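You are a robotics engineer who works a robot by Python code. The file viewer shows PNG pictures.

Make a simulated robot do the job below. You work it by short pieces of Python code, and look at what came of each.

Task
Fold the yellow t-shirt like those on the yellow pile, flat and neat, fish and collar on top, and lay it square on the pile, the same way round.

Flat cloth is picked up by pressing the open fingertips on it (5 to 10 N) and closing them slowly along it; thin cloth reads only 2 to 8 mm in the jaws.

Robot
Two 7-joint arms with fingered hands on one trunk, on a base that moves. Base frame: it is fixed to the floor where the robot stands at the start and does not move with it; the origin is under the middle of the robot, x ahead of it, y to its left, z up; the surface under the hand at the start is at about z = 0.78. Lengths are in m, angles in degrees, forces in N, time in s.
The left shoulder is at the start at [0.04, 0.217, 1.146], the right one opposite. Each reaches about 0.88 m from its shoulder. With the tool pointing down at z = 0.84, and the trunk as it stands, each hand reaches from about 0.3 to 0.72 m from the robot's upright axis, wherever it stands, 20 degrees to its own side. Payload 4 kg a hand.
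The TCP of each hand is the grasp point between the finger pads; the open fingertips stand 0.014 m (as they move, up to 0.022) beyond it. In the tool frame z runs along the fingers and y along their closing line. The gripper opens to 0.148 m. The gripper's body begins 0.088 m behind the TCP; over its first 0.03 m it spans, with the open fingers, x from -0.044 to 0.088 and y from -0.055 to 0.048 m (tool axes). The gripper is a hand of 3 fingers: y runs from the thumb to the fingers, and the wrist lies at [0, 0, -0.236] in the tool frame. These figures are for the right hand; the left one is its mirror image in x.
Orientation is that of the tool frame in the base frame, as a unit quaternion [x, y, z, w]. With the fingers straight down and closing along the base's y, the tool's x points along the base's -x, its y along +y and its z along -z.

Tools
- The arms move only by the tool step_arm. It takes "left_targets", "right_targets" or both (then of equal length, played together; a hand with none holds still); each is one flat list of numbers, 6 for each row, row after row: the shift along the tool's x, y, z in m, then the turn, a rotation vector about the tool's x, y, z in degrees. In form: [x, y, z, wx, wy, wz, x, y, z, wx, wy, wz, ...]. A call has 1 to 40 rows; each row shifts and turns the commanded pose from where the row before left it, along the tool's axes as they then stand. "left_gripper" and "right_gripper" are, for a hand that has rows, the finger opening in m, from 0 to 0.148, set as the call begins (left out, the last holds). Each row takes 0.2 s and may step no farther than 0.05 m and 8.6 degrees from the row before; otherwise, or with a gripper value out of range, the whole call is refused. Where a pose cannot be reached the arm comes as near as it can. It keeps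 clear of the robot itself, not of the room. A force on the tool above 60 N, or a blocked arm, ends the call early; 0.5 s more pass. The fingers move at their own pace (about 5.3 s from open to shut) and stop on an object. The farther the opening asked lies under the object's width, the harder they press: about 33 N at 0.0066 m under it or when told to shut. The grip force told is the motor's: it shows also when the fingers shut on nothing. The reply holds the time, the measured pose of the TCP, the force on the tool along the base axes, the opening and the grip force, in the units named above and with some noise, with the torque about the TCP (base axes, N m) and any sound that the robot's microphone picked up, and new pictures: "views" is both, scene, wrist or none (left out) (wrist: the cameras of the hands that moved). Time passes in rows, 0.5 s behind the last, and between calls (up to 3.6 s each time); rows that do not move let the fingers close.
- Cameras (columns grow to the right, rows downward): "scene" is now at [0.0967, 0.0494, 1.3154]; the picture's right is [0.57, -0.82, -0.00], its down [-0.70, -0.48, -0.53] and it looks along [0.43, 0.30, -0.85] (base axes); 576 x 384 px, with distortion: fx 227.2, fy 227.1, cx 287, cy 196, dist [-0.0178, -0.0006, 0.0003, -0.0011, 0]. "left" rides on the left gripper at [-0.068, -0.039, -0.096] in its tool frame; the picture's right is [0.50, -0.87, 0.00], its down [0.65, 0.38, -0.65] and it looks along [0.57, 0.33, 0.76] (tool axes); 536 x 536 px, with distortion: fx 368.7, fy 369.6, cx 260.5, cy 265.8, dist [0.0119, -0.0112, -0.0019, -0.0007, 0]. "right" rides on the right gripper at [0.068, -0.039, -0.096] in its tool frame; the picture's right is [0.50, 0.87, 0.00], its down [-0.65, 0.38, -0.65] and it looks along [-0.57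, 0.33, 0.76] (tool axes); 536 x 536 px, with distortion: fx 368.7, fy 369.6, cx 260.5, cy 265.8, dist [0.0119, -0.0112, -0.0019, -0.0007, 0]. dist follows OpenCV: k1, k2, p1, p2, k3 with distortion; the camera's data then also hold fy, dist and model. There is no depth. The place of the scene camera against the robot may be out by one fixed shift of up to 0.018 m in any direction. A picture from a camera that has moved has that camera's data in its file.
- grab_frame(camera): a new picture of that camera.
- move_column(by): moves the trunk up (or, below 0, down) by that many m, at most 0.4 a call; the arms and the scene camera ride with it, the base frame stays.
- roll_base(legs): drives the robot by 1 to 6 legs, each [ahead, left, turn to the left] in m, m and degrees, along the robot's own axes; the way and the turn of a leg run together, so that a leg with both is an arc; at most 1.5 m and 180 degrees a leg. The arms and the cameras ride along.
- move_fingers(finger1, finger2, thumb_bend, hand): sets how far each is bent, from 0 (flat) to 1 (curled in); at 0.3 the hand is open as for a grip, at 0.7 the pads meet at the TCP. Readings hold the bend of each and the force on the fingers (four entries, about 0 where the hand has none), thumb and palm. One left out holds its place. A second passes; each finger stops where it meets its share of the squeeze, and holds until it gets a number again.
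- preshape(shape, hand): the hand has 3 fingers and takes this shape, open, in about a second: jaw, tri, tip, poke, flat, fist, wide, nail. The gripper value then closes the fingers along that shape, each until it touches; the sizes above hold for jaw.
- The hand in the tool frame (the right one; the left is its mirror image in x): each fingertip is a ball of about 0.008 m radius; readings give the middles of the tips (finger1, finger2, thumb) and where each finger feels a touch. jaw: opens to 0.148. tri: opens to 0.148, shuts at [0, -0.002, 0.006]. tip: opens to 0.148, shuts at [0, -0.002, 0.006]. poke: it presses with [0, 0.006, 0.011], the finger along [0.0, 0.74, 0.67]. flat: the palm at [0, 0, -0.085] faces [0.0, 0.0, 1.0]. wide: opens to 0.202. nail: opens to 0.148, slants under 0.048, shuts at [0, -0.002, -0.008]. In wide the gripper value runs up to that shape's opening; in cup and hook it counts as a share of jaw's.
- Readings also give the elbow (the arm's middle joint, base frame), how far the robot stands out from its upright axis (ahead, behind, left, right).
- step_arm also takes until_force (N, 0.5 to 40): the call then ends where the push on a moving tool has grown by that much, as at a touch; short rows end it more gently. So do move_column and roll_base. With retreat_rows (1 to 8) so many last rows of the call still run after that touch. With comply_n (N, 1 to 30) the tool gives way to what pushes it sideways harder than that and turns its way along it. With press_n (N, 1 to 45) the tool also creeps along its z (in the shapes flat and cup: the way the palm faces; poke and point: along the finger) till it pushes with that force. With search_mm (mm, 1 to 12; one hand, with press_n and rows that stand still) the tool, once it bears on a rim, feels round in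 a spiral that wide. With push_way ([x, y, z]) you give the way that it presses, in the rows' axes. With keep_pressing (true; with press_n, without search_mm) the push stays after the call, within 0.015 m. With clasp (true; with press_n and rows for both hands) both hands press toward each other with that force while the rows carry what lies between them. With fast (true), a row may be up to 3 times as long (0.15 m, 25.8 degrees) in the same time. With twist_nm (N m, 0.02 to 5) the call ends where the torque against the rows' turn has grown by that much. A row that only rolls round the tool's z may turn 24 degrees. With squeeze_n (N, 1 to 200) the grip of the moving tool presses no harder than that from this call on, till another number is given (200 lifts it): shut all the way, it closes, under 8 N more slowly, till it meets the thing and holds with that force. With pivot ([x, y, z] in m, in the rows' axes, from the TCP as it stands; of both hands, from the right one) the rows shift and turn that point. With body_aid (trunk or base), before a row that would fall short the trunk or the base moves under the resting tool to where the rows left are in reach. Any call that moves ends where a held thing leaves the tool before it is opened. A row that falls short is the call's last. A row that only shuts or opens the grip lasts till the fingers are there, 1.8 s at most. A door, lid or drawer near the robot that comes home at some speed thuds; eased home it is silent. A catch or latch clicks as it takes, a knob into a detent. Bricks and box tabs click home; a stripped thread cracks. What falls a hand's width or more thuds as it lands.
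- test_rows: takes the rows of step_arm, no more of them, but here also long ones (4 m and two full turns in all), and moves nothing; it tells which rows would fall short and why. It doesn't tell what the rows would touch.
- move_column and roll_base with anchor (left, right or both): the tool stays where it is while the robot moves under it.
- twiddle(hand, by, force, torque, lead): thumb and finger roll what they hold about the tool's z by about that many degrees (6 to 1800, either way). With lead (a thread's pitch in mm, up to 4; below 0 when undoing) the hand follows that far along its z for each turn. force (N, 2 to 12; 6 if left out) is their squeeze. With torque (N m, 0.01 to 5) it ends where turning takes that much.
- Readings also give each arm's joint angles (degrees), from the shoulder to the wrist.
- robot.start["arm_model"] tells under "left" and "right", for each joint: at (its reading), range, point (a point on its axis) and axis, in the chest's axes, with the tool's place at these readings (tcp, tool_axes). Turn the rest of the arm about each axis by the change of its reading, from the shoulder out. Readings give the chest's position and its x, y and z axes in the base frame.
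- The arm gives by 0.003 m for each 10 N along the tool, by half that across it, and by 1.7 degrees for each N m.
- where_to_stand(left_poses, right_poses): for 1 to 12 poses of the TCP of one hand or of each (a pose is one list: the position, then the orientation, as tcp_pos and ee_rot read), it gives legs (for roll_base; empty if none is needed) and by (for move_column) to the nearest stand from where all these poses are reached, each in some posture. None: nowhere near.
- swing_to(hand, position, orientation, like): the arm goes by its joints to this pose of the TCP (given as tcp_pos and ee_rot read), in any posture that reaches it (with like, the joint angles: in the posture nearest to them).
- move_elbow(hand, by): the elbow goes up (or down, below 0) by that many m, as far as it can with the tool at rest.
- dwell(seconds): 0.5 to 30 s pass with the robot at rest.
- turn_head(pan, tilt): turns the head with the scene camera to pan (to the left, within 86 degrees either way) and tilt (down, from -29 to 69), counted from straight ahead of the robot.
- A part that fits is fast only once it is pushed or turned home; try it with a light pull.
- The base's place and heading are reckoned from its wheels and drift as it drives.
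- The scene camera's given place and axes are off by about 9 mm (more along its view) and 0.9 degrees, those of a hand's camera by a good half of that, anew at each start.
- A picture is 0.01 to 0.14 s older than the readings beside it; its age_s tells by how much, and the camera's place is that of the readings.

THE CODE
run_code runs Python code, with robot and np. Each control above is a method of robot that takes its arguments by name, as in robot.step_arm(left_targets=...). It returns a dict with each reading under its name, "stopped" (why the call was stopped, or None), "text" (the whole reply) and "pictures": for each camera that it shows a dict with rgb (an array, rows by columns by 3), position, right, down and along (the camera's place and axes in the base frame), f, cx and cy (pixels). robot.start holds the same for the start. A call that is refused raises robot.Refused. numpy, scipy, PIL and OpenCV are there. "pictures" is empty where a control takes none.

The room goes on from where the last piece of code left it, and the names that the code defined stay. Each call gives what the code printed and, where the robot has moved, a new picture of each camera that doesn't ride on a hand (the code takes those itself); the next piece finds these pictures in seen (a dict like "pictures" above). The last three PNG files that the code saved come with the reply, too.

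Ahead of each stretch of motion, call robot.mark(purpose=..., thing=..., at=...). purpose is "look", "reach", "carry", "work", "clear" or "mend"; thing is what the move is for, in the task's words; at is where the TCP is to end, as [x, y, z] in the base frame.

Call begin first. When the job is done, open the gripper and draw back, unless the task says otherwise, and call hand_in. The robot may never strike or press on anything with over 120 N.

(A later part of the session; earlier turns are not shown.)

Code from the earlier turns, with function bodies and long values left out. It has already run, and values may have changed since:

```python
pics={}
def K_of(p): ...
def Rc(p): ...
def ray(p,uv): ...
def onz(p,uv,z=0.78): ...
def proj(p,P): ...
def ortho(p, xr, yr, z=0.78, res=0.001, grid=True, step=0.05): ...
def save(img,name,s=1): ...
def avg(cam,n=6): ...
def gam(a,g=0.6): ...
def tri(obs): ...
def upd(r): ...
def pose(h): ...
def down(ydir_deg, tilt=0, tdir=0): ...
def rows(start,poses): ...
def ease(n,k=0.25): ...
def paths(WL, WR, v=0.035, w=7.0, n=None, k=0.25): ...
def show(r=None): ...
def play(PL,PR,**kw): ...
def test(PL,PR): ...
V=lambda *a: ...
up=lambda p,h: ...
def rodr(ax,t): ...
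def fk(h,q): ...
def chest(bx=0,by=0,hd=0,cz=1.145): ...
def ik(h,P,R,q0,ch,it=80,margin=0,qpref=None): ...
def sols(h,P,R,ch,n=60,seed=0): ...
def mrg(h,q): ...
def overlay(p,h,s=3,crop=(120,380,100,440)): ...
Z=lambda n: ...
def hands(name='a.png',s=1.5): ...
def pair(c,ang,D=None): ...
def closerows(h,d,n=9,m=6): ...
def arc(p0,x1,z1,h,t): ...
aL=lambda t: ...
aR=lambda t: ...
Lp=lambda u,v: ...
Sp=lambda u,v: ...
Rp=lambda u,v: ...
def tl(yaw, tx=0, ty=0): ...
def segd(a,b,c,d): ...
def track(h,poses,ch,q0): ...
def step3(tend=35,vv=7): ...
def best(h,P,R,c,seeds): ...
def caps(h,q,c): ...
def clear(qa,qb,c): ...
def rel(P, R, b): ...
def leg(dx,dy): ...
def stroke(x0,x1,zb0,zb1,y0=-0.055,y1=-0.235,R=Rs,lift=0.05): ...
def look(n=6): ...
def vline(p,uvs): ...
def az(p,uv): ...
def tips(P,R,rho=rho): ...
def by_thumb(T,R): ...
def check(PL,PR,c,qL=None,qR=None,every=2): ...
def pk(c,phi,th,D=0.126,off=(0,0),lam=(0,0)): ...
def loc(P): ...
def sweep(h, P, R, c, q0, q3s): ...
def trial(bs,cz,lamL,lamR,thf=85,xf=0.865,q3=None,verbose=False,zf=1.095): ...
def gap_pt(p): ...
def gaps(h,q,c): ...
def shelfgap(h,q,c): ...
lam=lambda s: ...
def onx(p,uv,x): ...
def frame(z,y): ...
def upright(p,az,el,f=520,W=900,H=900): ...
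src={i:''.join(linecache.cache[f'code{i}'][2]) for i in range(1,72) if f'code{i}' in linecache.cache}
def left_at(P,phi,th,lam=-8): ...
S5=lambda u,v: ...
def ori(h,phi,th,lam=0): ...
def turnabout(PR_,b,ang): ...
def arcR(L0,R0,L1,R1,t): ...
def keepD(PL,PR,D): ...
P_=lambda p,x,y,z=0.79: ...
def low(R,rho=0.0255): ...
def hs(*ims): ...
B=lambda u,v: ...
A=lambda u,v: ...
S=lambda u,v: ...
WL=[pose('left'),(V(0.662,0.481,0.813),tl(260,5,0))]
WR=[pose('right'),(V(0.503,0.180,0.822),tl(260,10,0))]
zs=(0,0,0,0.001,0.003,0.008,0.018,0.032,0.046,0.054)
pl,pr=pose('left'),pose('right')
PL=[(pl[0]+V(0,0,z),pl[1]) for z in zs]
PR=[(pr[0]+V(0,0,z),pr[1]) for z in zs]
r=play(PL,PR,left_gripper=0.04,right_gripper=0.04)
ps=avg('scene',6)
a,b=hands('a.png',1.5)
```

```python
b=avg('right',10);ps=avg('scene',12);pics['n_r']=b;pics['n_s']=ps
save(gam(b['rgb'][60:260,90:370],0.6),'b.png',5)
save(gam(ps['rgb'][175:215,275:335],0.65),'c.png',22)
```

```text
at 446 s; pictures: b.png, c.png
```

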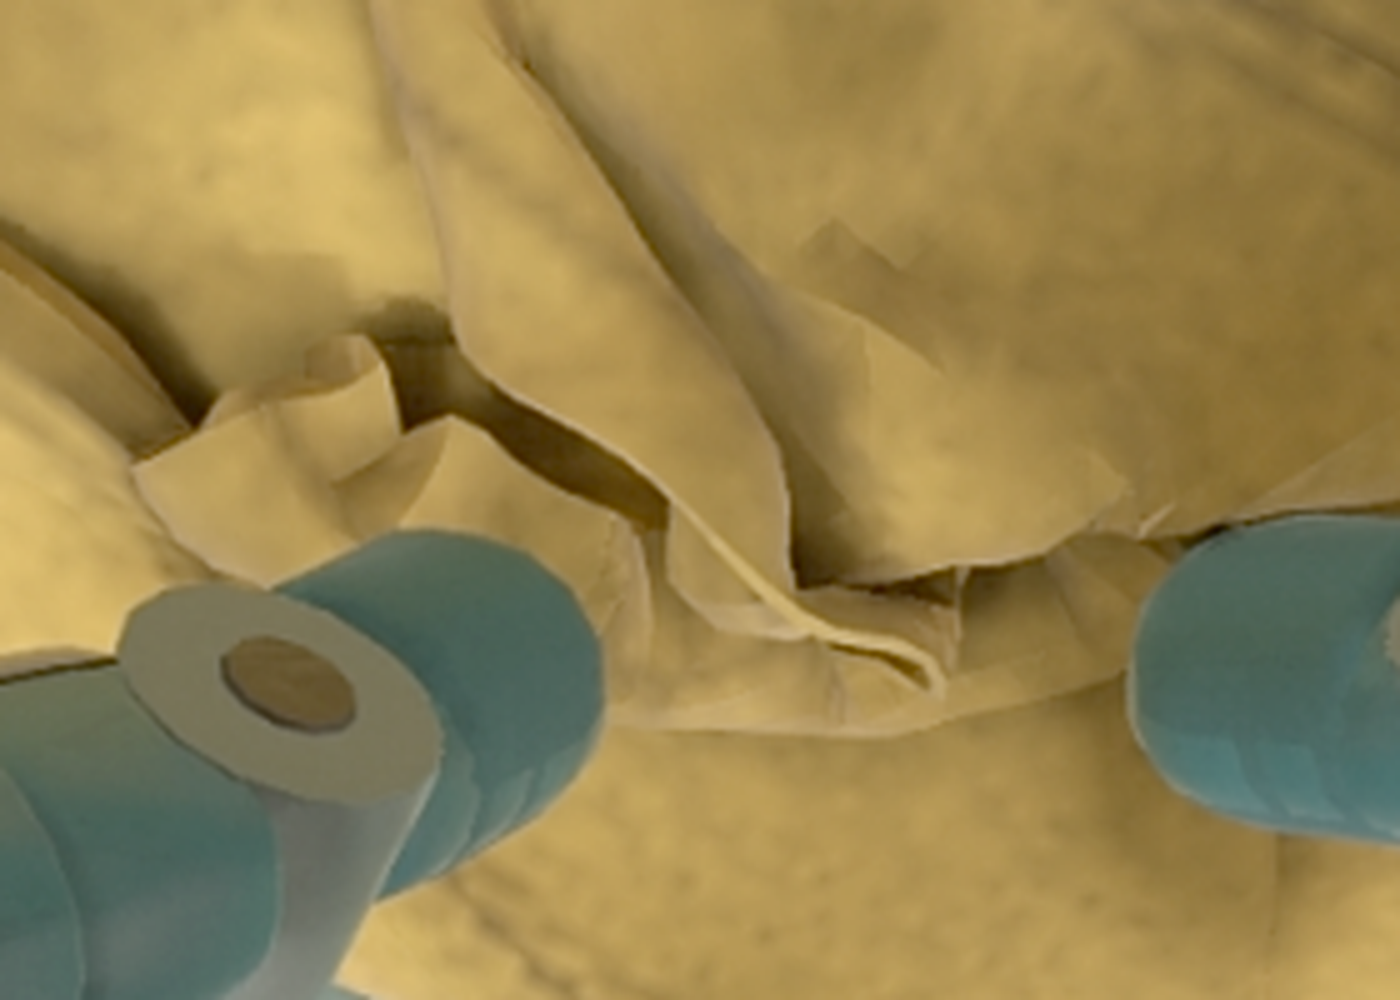

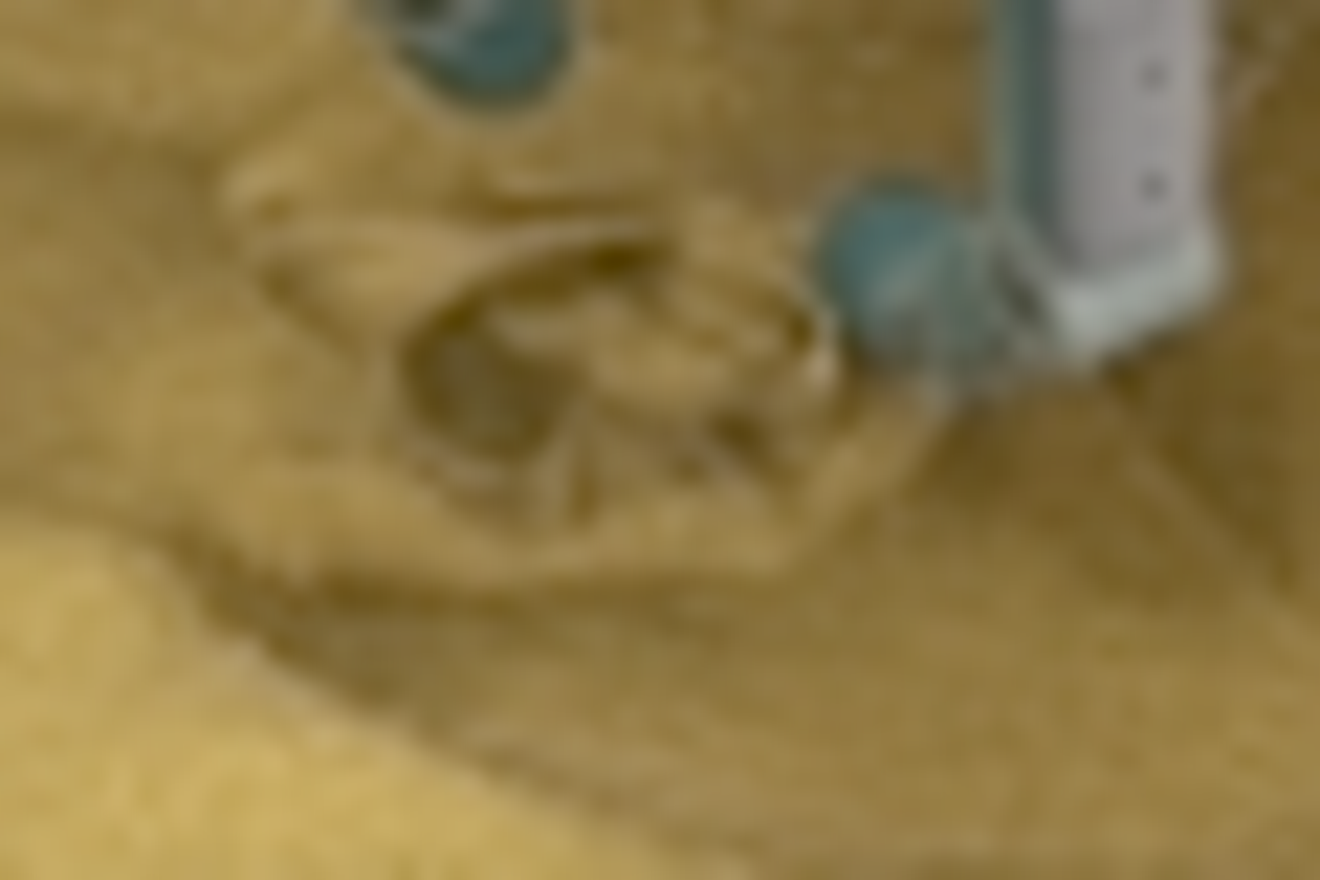

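```python
B=lambda u,v:(u/5+90,v/5+60);S=lambda u,v:(u/22+275,v/22+175)
print('tip',tri([(b,B(938,685)),(ps,S(825,365))]))
print('rim high',tri([(b,B(665,495)),(ps,S(640,232))]))
print('near curl edge',tri([(b,B(880,735)),(ps,S(785,570))]))
print('near armpit',tri([(b,B(140,465)),(ps,S(180,545))]))
print('far armpit',tri([(b,((1060-804)/1.5,25/1.5)),(ps,S(230,185))]))
print('near shoulder',tri([(b,((1305-804)/1.5,487/1.5)),(ps,tuple(proj(ps,[[0.422,0.095,0.79]])[0]))]))
```

```text
tip (array([0.50235801, 0.16778782, 0.81021012]), [array([-0.8, -0.3]), array([ 0.2, -0. ])])
rim high (array([0.51461774, 0.1943397 , 0.82408758]), [array([9.9, 5. ]), array([-1.8,  0.1])])
near curl edge (array([0.48793784, 0.17013729, 0.78866388]), [array([-5.9, -2.3]), array([ 1.3, -0.3])])
near armpit (array([0.49414047, 0.24682738, 0.79682607]), [array([-0.1, -0.1]), array([0., 0.])])
far armpit (array([0.55653181, 0.23525701, 0.78486303]), [array([2.6, 2.1]), array([-0.4, -0.1])])
near shoulder (array([0.4221336 , 0.09387254, 0.79077379]), [array([-1.9, -0.6]), array([ 0.5, -0.2])])
at 446 s; pictures: none, as the robot has not moved
```

```python
robot.mark(purpose='mend',thing='tip of the far sleeve, pleated',at=[0.503,0.171,0.815])
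Rp=tl(260,2,0)
_,PR=paths(None,[pose('right'),(V(0.503,0.172,0.84),Rp),(V(0.503,0.171,0.815),Rp)],n=6)
r=play(None,PR,right_gripper=0.03)
b=avg('right',3)
save(gam(b['rgb'],0.7),'a.png',1.6);show(r)
```

```text
stopped: None t 447.6
left [0.6622, 0.4811, 0.867] z-axis [ 0.08  0.   -1.  ] F [0.0, 0.1, -0.3] open 0.0399 grip 0.1 q [101.6, 28.9, -116.2, 78.4, 124.0, -81.5, -29.8] elb [0.428, 0.65, 1.183]
right [0.5029, 0.1708, 0.816] z-axis [ 0.04 -0.   -1.  ] F [0.5, -0.2, 0.1] open 0.0308 grip 0.1 q [96.6, 27.9, -113.4, 112.3, -118.3, 81.4, -19.2] elb [0.427, -0.083, 1.155]
base [0.0537, 0.2819, -0.4] chest [0.062, 0.2845, 1.1279]
   right joints allow a turn about the tool's z of : [230.0, -160.0]
at 448 s; pictures: scene, a.png
```

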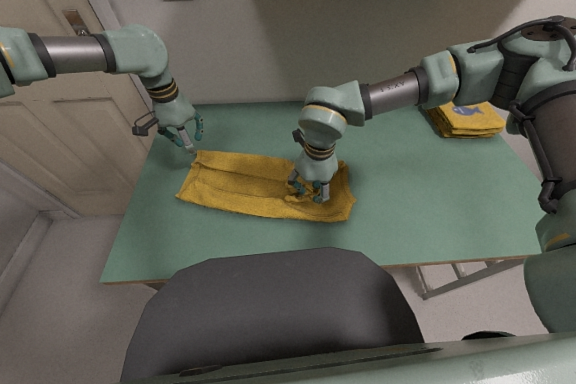

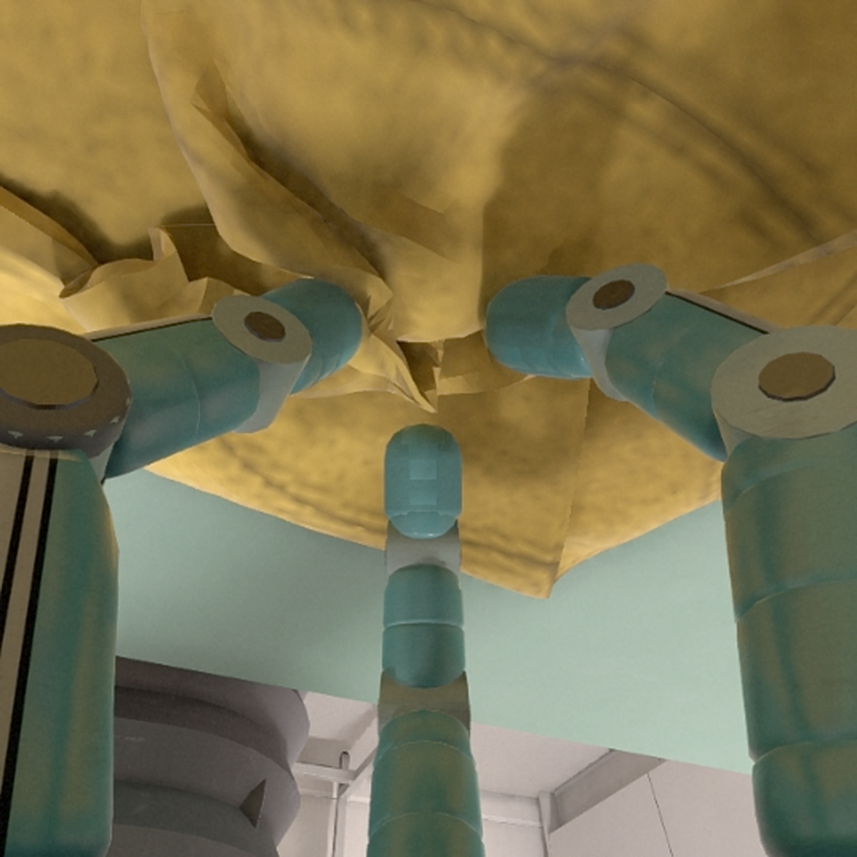

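```python
_,PR=paths(None,[pose('right'),(V(0.495,0.168,0.8125),Rp)],n=3)
r=play(None,PR+[PR[-1]]*5,right_gripper=0.0)
b=avg('right',3)
save(gam(b['rgb'],0.7),'a.png',1.6);show(r)
```

```text
stopped: None t 450.2
left [0.6623, 0.4811, 0.867] z-axis [ 0.08  0.   -1.  ] F [-0.1, 0.0, 0.2] open 0.0399 grip 0.0 q [101.6, 28.9, -116.2, 78.4, 124.0, -81.5, -29.9] elb [0.428, 0.65, 1.182]
right [0.4958, 0.1679, 0.8124] z-axis [ 0.03  0.   -1.  ] F [-4.8, -4.2, 0.1] open 0.0 grip 32.7 q [96.2, 28.6, -113.7, 113.7, -119.0, 81.2, -18.3] elb [0.426, -0.086, 1.153]
base [0.0537, 0.2819, -0.4] chest [0.062, 0.2845, 1.1279]
   left_mean force : [0.11, -0.09, -0.02]
   right_mean force : [0.65, -0.21, 0.43]
   right joints allow a turn about the tool's z of : [220.0, -160.0]
at 450 s; pictures: scene, a.png
```

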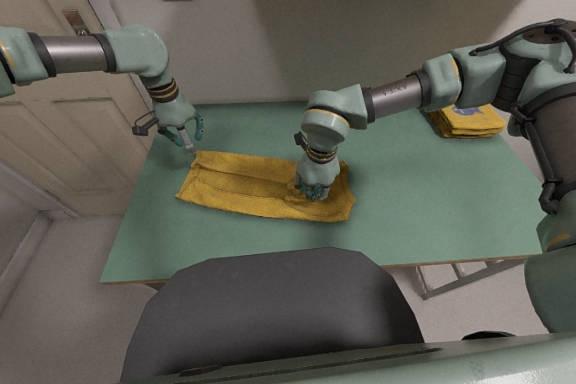

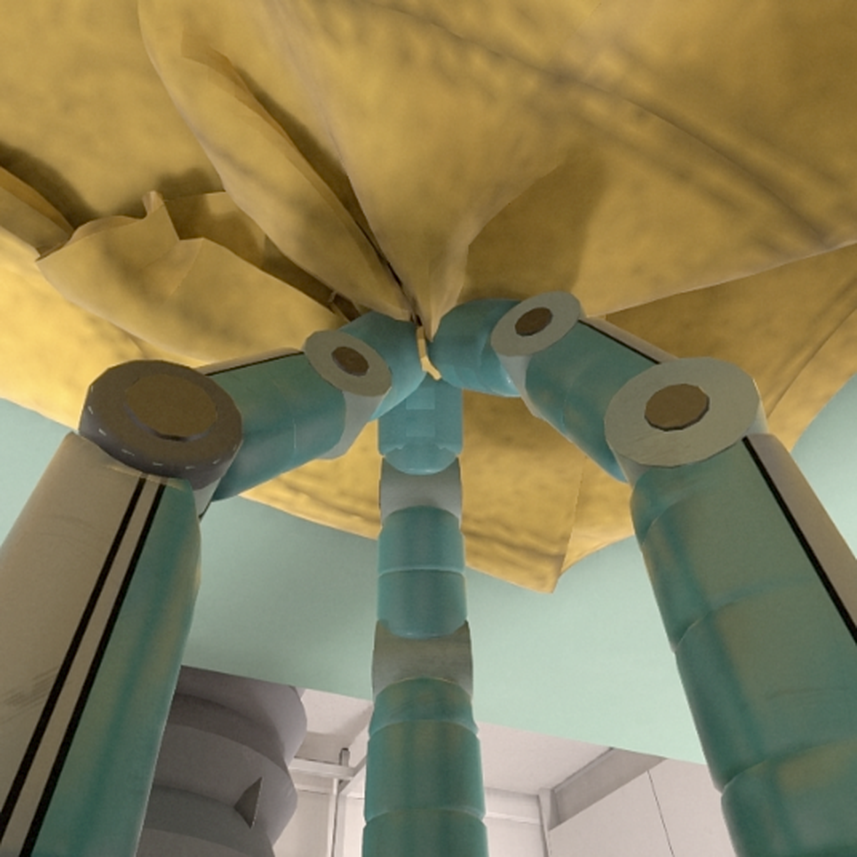

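```python
ps=avg('scene',6)
save(gam(ortho(ps,(0.36,0.80),(-0.02,0.6),z=0.79,res=0.0005),0.8),'o.png')
save(gam(ortho(b,(0.40,0.68),(0.02,0.30),z=0.795,res=0.0003,step=0.02),0.7),'b.png')
```

```text
at 451 s; pictures: o.png, b.png
```

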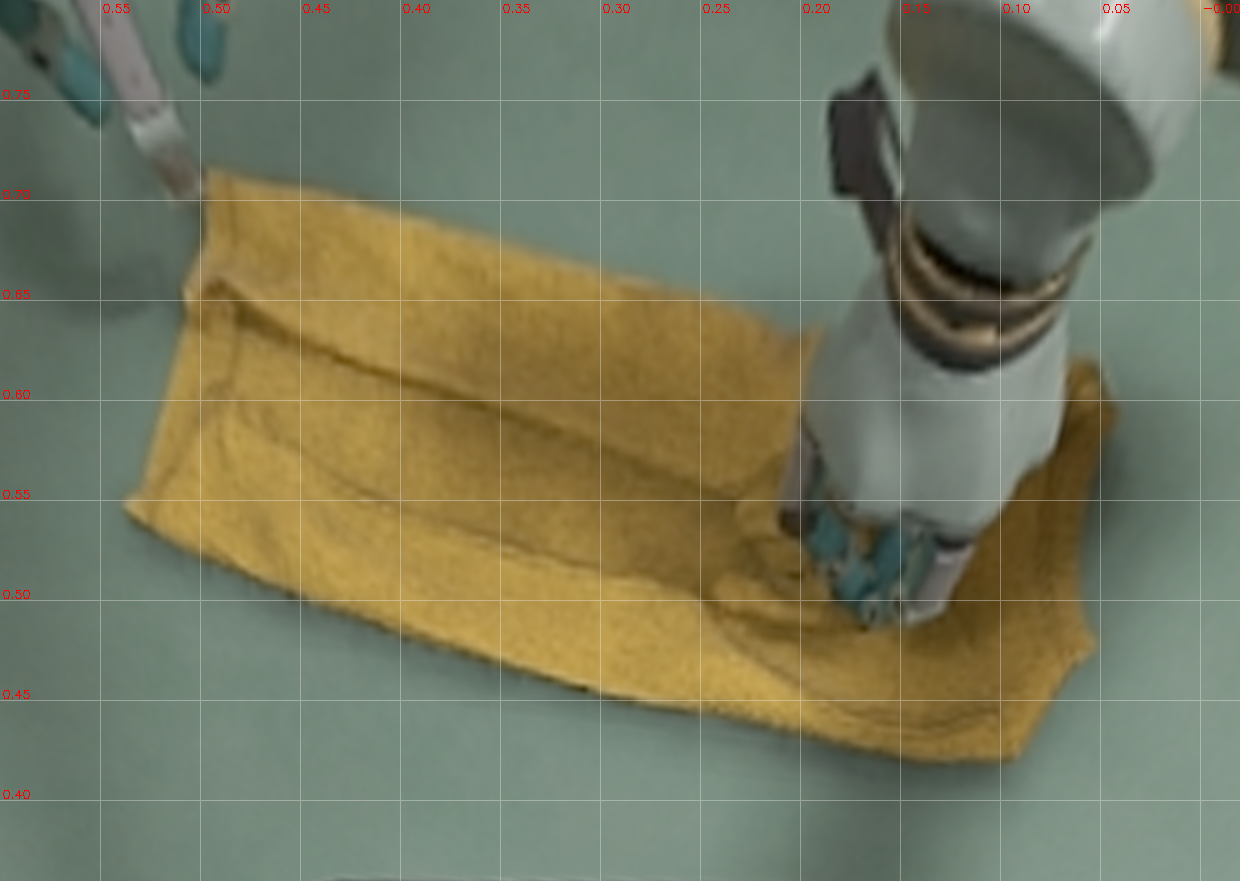

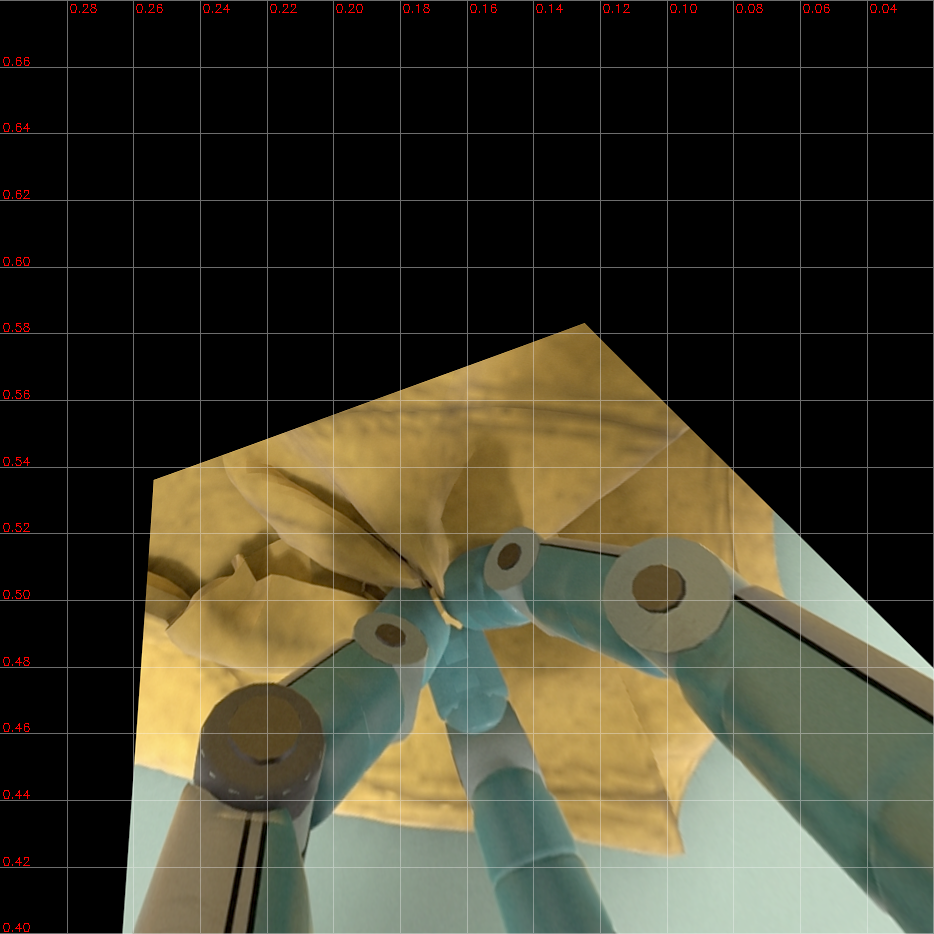

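```python
robot.mark(purpose='mend',thing='spread the far cuff flat',at=[0.478,0.172,0.87])
PR=[(V(0.495-0.016*min(1,i/8),0.168+0.002*min(1,i/8),0.8125-0.0015*min(1,i/5)),Rp) for i in range(1,10)]
PR+=[(V(0.479,0.17,z),Rp) for z in (0.815,0.828,0.848,0.865,0.872)]
r=play(None,PR,right_gripper=0.05);show(r)
ps=avg('scene',8);b=avg('right',5)
save(gam(b['rgb'],0.7),'a.png',1.6)
save(gam(ps['rgb'][140:235,170:365],0.7),'c.png',7)
save(gam(ortho(b,(0.40,0.68),(0.02,0.30),z=0.795,res=0.0003,step=0.02),0.7),'b.png')
```

```text
stopped: None t 453.9
left [0.6624, 0.4808, 0.8675] z-axis [ 0.08  0.   -1.  ] F [0.3, 0.1, 0.1] open 0.0399 grip 0.1 q [101.6, 28.9, -116.2, 78.3, 124.1, -81.6, -29.9] elb [0.429, 0.65, 1.183]
right [0.4785, 0.1706, 0.8715] z-axis [ 0.03  0.   -1.  ] F [-0.2, 0.1, -1.0] open 0.0495 grip 0.1 q [102.7, 29.8, -110.3, 119.0, -114.1, 86.0, -18.2] elb [0.418, -0.093, 1.191]
base [0.0537, 0.2819, -0.4] chest [0.0618, 0.2845, 1.1279]
   right joints allow a turn about the tool's z of : [230.0, -160.0]
at 454 s; pictures: scene, a.png, c.png, b.png
```

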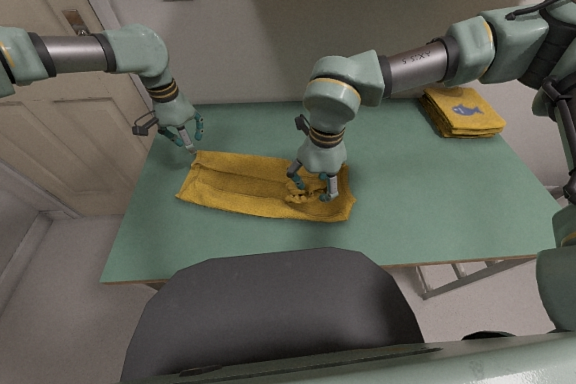

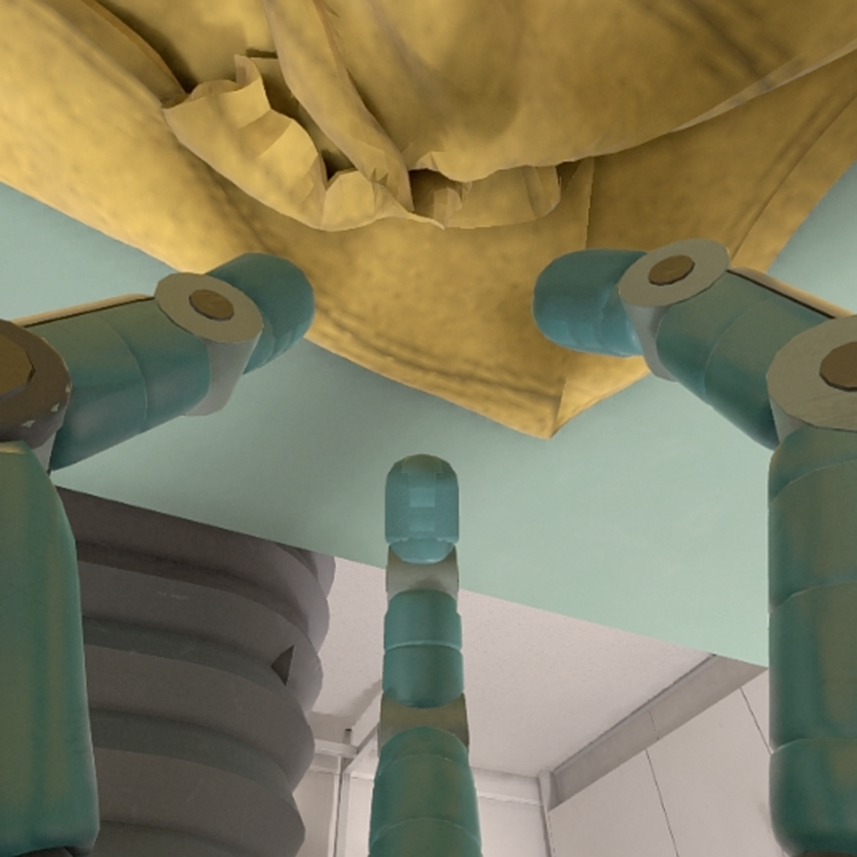

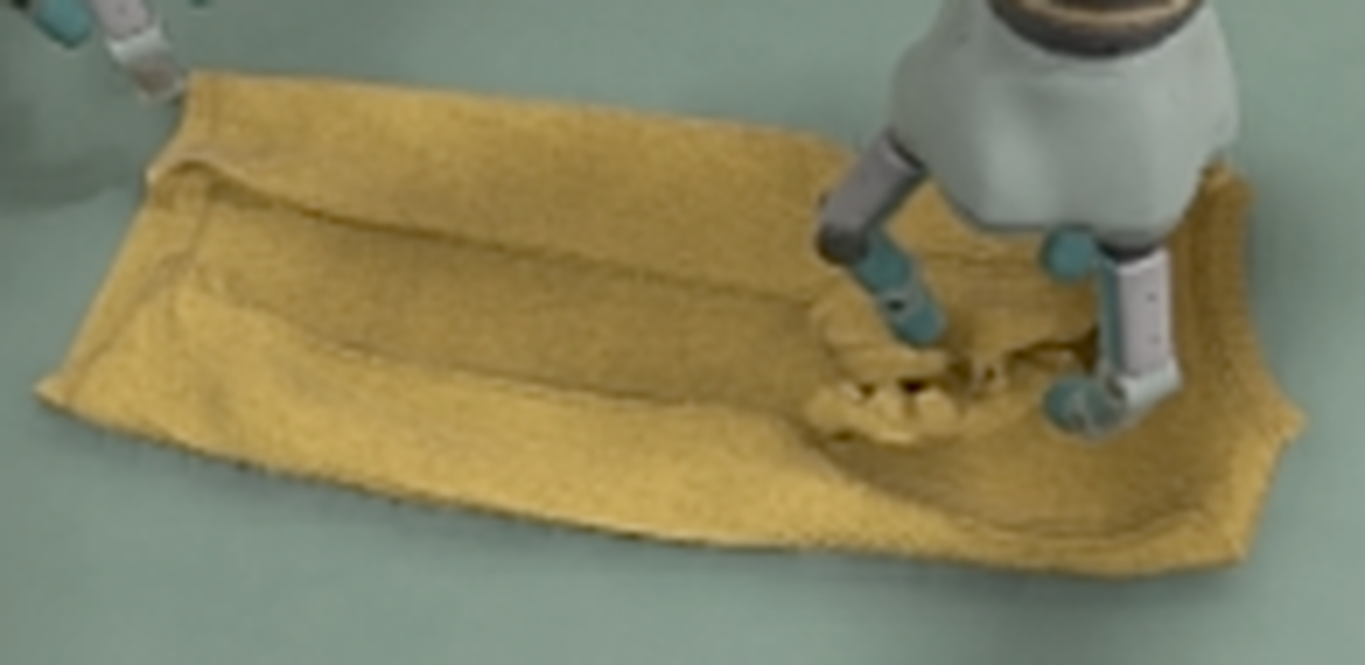

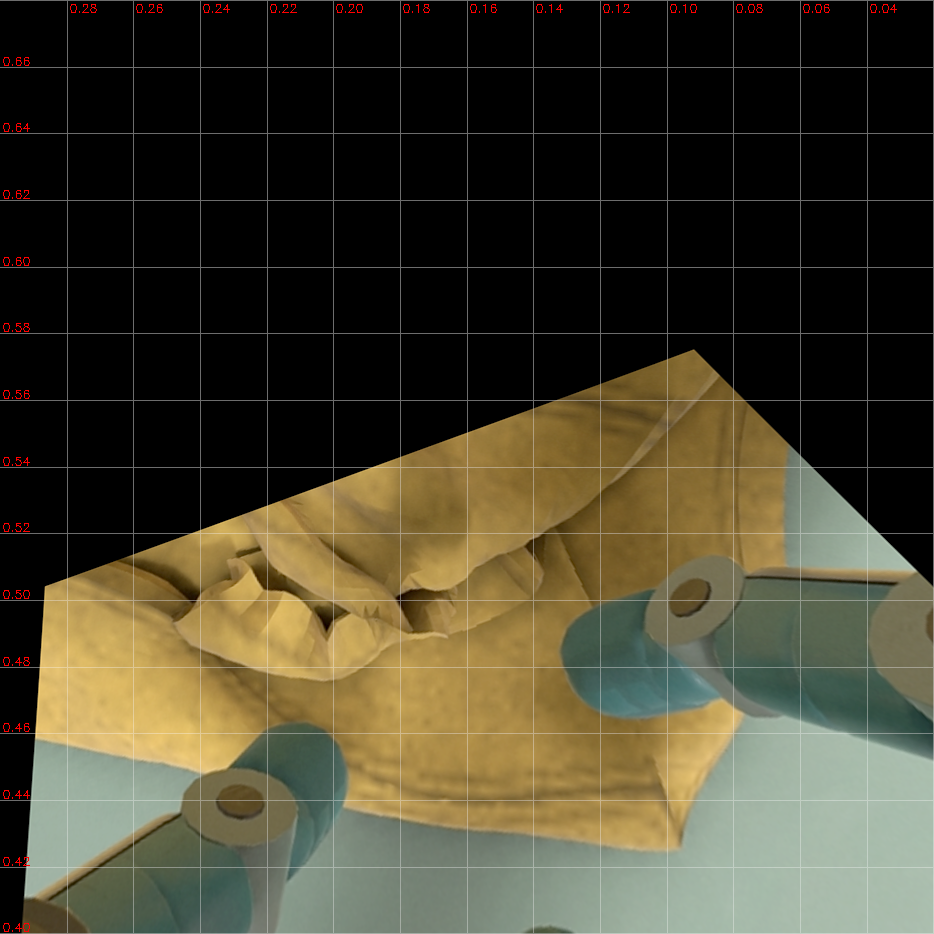

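```python
S=lambda u,v:(u/7+170,v/7+140);B=lambda u,v:(u/1.6,v/1.6)
print('tip',tri([(b,B(443,226)),(ps,S(992,372))]))
print('curl',tri([(b,B(325,228)),(ps,S(912,440))]))
print('notch',tri([(b,B(330,175)),(ps,S(912,387))]))
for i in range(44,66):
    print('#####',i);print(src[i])
```

```text
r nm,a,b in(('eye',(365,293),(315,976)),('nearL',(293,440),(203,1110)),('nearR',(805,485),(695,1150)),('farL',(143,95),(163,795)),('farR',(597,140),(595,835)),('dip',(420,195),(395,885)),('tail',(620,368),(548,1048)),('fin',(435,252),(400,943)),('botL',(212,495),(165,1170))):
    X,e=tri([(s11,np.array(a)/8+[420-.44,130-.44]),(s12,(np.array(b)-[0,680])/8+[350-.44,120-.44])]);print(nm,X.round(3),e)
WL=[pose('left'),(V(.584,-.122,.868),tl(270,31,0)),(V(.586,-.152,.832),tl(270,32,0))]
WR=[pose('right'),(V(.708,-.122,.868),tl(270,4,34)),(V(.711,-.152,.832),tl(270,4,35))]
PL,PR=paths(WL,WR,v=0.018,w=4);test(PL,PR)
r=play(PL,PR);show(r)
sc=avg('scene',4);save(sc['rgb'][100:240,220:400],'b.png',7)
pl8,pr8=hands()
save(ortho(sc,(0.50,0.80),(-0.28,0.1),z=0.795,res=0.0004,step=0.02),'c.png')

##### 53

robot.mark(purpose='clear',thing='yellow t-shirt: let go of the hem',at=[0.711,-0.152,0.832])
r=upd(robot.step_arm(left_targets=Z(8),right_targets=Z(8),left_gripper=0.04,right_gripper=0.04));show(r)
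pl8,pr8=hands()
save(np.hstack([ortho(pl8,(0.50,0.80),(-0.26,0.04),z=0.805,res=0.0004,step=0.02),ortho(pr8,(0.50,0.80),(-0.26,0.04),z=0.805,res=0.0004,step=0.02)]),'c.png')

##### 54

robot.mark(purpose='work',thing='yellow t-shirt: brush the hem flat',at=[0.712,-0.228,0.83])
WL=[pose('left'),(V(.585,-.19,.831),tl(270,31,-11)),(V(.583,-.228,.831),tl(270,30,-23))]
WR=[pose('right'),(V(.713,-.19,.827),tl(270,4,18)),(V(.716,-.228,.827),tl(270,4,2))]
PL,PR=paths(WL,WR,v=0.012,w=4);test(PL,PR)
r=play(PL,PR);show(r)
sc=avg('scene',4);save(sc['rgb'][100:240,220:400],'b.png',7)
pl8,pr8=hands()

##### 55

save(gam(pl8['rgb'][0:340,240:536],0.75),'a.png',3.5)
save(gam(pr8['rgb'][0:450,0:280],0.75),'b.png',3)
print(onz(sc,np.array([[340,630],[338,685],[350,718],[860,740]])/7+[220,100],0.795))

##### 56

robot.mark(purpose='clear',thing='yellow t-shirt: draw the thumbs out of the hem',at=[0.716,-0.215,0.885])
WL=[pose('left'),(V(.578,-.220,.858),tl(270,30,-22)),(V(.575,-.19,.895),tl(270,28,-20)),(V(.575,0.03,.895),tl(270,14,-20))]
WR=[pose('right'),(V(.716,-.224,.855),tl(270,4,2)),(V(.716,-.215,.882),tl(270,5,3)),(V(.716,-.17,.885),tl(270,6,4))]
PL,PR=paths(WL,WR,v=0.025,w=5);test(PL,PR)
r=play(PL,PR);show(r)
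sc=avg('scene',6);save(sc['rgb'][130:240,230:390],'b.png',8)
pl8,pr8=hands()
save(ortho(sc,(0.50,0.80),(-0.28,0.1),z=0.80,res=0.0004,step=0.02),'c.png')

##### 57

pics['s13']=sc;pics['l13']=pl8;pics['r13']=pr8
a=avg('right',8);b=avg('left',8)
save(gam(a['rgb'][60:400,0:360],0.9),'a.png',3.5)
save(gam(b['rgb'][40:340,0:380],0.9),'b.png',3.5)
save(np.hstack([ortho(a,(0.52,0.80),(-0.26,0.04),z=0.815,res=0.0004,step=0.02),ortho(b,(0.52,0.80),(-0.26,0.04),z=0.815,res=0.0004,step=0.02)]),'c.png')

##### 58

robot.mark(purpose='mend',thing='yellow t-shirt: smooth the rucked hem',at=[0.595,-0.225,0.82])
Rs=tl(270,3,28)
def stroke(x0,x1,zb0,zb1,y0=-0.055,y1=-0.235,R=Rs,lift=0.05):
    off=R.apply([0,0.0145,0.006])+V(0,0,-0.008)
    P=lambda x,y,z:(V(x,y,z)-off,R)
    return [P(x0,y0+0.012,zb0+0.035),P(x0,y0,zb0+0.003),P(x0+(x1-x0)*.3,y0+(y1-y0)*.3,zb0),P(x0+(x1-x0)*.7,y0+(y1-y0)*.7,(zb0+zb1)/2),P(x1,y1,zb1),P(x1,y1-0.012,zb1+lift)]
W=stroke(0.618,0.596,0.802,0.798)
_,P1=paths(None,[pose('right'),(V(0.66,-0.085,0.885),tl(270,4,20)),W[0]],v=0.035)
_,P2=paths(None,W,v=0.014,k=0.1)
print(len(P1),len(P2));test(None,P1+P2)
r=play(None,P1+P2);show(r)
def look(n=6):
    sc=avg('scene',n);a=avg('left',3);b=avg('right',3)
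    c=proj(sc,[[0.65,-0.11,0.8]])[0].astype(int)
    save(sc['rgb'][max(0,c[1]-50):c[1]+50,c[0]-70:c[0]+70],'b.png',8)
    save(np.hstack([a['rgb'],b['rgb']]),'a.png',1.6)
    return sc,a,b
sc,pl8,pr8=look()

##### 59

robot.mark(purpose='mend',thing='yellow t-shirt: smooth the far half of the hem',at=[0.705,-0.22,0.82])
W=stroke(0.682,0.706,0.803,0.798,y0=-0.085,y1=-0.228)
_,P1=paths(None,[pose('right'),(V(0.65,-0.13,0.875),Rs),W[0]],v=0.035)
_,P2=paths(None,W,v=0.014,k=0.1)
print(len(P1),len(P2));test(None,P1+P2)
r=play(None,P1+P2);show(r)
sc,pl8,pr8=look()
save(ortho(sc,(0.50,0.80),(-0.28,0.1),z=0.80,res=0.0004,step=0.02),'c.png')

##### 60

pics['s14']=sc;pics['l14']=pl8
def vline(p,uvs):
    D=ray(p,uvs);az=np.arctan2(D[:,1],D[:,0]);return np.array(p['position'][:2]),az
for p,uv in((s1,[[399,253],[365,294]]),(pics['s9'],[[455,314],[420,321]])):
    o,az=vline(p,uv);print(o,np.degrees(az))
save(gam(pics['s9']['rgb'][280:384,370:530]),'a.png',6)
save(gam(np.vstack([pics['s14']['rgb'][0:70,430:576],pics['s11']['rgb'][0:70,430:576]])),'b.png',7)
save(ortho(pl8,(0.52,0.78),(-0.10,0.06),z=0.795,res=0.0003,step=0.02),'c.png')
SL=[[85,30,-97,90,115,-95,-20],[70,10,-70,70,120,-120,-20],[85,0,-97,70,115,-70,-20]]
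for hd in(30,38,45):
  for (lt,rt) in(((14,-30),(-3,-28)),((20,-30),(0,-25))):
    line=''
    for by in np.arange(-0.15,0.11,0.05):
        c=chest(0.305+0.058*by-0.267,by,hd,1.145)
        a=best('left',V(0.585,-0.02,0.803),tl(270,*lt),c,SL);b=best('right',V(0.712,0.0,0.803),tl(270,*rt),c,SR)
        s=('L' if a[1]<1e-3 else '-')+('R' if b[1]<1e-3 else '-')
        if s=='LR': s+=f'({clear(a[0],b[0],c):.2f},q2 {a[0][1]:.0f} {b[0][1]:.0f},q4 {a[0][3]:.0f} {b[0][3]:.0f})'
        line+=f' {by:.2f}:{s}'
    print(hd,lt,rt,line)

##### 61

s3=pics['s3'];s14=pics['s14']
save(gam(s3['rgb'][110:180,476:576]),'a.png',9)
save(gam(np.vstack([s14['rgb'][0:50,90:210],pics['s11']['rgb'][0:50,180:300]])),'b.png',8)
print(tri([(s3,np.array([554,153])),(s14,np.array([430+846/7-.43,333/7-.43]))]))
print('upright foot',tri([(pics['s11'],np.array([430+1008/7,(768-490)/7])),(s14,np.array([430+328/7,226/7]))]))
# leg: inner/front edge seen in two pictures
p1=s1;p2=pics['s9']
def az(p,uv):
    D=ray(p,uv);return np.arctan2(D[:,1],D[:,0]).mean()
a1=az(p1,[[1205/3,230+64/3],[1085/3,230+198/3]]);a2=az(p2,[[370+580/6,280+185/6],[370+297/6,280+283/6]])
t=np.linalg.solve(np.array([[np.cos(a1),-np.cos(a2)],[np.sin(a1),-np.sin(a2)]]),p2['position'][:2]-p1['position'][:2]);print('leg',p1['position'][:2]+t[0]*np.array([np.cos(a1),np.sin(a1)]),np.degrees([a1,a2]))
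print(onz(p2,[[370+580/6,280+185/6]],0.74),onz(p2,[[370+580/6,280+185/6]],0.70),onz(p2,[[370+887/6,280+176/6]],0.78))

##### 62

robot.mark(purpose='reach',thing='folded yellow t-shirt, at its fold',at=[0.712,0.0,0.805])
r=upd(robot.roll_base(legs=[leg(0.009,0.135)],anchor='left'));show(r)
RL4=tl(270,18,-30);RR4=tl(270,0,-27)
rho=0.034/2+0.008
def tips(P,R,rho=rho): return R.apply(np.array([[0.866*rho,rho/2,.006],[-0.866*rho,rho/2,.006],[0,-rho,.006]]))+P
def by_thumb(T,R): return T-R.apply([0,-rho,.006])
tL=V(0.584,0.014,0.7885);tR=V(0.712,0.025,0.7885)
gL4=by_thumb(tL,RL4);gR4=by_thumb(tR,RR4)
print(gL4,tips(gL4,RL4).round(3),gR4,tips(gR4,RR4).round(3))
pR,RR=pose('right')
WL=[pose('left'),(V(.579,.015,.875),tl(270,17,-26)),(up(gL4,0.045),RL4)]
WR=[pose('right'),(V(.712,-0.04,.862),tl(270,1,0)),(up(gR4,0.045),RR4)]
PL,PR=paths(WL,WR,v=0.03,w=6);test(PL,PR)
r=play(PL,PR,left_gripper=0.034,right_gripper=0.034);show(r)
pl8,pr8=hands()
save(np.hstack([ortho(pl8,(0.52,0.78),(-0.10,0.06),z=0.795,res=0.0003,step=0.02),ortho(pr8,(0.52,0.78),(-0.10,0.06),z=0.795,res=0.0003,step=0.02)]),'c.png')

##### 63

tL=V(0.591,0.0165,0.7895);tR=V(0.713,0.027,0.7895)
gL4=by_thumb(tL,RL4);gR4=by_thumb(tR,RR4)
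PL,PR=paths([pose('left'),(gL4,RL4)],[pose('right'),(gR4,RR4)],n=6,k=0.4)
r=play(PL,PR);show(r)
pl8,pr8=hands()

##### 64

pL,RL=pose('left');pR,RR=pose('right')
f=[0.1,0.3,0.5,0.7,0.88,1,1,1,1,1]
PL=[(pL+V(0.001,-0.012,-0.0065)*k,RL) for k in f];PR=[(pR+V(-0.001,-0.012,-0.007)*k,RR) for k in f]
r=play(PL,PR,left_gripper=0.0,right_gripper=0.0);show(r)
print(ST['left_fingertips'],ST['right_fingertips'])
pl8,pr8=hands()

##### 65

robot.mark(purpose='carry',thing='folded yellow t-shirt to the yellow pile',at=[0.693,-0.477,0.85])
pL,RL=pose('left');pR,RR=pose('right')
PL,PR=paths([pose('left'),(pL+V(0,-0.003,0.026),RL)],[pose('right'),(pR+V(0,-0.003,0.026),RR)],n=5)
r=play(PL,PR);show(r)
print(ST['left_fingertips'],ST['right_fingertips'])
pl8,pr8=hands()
at 454 s; pictures: none, as the robot has not moved
```

```python
print('tip',tri([(b,B(443,226)),(ps,S(992,372))]))
print('curl',tri([(b,B(325,228)),(ps,S(912,440))]))
print('notch',tri([(b,B(330,175)),(ps,S(912,387))]))
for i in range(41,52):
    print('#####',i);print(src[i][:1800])
```

```text
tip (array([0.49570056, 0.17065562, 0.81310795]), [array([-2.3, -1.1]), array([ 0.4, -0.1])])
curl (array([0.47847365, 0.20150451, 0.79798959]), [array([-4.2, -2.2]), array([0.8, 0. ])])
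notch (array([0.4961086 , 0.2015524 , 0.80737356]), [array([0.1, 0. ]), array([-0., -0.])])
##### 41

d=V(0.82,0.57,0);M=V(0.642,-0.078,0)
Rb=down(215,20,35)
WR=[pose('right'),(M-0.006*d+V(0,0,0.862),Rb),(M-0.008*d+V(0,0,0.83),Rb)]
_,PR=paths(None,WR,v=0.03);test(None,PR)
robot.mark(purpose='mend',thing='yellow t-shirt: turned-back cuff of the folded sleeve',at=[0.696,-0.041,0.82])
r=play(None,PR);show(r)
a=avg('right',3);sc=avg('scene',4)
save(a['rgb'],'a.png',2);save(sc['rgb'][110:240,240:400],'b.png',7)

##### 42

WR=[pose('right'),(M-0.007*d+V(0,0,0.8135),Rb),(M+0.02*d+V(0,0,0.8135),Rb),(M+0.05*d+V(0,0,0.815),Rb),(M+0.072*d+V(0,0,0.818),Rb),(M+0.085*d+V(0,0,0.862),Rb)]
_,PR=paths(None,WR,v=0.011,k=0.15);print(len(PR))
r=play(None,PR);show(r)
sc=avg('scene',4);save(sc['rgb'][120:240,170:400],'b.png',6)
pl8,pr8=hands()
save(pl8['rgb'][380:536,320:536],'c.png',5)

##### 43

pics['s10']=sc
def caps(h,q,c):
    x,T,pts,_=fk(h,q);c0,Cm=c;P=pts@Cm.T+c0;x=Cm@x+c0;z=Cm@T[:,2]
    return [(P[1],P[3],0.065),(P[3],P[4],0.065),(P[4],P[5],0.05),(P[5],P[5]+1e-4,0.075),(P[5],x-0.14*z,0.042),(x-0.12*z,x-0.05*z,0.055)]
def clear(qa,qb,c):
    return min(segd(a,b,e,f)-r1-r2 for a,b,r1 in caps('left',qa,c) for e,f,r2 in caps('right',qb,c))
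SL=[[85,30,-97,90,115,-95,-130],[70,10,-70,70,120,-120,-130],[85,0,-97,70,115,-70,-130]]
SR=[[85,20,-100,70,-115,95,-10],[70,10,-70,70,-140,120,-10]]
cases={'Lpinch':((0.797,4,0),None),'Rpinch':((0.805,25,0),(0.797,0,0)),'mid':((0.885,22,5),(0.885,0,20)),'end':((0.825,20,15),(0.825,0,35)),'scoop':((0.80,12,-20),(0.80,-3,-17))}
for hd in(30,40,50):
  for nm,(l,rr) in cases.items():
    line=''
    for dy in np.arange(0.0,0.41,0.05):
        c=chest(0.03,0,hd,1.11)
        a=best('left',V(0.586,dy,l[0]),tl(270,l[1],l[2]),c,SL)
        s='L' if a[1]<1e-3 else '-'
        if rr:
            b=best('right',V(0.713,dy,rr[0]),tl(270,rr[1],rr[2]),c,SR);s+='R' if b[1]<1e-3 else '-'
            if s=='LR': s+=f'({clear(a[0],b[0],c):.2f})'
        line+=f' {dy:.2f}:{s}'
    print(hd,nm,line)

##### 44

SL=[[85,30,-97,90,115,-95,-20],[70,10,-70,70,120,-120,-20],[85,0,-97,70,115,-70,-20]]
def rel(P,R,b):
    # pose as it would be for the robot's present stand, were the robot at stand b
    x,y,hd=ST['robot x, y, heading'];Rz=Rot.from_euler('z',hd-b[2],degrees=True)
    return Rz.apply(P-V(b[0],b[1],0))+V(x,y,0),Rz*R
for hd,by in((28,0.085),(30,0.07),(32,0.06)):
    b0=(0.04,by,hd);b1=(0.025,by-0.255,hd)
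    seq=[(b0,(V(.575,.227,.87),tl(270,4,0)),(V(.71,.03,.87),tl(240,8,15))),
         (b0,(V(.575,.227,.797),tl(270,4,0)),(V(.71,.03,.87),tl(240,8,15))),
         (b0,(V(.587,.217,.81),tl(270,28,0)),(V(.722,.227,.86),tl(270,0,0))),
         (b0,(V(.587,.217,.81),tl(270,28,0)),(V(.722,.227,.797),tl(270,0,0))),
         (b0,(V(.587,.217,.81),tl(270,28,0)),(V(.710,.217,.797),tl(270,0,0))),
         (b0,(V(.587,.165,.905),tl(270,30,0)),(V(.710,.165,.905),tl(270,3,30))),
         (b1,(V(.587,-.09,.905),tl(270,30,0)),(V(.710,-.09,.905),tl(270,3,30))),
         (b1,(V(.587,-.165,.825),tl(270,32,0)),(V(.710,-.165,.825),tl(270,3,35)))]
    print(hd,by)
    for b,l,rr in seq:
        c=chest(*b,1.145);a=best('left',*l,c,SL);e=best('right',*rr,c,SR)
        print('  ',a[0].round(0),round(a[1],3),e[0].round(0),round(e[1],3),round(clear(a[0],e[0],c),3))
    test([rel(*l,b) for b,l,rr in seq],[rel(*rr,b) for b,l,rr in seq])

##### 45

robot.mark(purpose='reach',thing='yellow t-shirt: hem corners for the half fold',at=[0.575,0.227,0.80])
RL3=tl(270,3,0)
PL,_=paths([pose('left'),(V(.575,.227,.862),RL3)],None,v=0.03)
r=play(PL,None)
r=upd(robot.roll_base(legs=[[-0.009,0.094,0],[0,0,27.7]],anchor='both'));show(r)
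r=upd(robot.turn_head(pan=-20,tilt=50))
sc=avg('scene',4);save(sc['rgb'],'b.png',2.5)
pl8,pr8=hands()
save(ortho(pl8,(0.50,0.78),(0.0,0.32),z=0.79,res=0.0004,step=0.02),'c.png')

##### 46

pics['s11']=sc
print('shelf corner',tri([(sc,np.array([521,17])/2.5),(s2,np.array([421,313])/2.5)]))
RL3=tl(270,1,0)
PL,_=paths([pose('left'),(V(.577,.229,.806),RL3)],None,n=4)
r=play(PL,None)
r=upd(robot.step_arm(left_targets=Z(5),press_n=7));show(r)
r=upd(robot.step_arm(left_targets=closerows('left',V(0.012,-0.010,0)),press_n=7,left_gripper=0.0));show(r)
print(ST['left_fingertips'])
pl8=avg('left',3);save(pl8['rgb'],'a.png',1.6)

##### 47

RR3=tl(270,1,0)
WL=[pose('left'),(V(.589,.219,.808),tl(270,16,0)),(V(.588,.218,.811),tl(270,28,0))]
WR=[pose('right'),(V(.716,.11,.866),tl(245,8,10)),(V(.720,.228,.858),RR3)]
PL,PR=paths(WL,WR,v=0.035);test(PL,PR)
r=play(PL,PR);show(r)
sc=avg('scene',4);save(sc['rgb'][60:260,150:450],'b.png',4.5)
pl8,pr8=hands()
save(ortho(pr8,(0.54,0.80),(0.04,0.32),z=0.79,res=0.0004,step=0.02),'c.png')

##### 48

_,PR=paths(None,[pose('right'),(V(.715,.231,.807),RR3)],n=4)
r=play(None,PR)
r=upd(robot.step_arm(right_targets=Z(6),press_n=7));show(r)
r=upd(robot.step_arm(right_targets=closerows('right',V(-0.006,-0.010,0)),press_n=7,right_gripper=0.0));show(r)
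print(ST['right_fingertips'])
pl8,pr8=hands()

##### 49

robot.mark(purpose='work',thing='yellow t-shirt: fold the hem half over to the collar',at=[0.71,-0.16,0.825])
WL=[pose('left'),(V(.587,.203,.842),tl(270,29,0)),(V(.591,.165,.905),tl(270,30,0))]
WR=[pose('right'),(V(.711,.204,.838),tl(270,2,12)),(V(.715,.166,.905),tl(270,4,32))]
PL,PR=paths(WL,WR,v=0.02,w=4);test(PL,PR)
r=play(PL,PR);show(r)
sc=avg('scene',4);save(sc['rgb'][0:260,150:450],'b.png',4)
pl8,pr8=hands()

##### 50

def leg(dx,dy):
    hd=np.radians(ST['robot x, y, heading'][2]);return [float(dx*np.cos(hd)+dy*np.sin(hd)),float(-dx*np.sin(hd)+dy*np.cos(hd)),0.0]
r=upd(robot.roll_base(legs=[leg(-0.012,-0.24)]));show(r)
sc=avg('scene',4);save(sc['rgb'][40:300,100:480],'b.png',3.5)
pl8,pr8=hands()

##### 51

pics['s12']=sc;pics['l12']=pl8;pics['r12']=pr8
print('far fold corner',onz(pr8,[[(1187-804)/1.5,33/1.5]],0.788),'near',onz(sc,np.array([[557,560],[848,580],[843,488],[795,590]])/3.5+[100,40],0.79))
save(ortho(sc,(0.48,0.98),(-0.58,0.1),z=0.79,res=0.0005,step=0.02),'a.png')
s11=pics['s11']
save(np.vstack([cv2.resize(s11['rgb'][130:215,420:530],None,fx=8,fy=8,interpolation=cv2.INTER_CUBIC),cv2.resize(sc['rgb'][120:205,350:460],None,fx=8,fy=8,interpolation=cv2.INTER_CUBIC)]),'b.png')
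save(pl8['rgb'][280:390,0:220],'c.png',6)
at 454 s; pictures: none, as the robot has not moved
```

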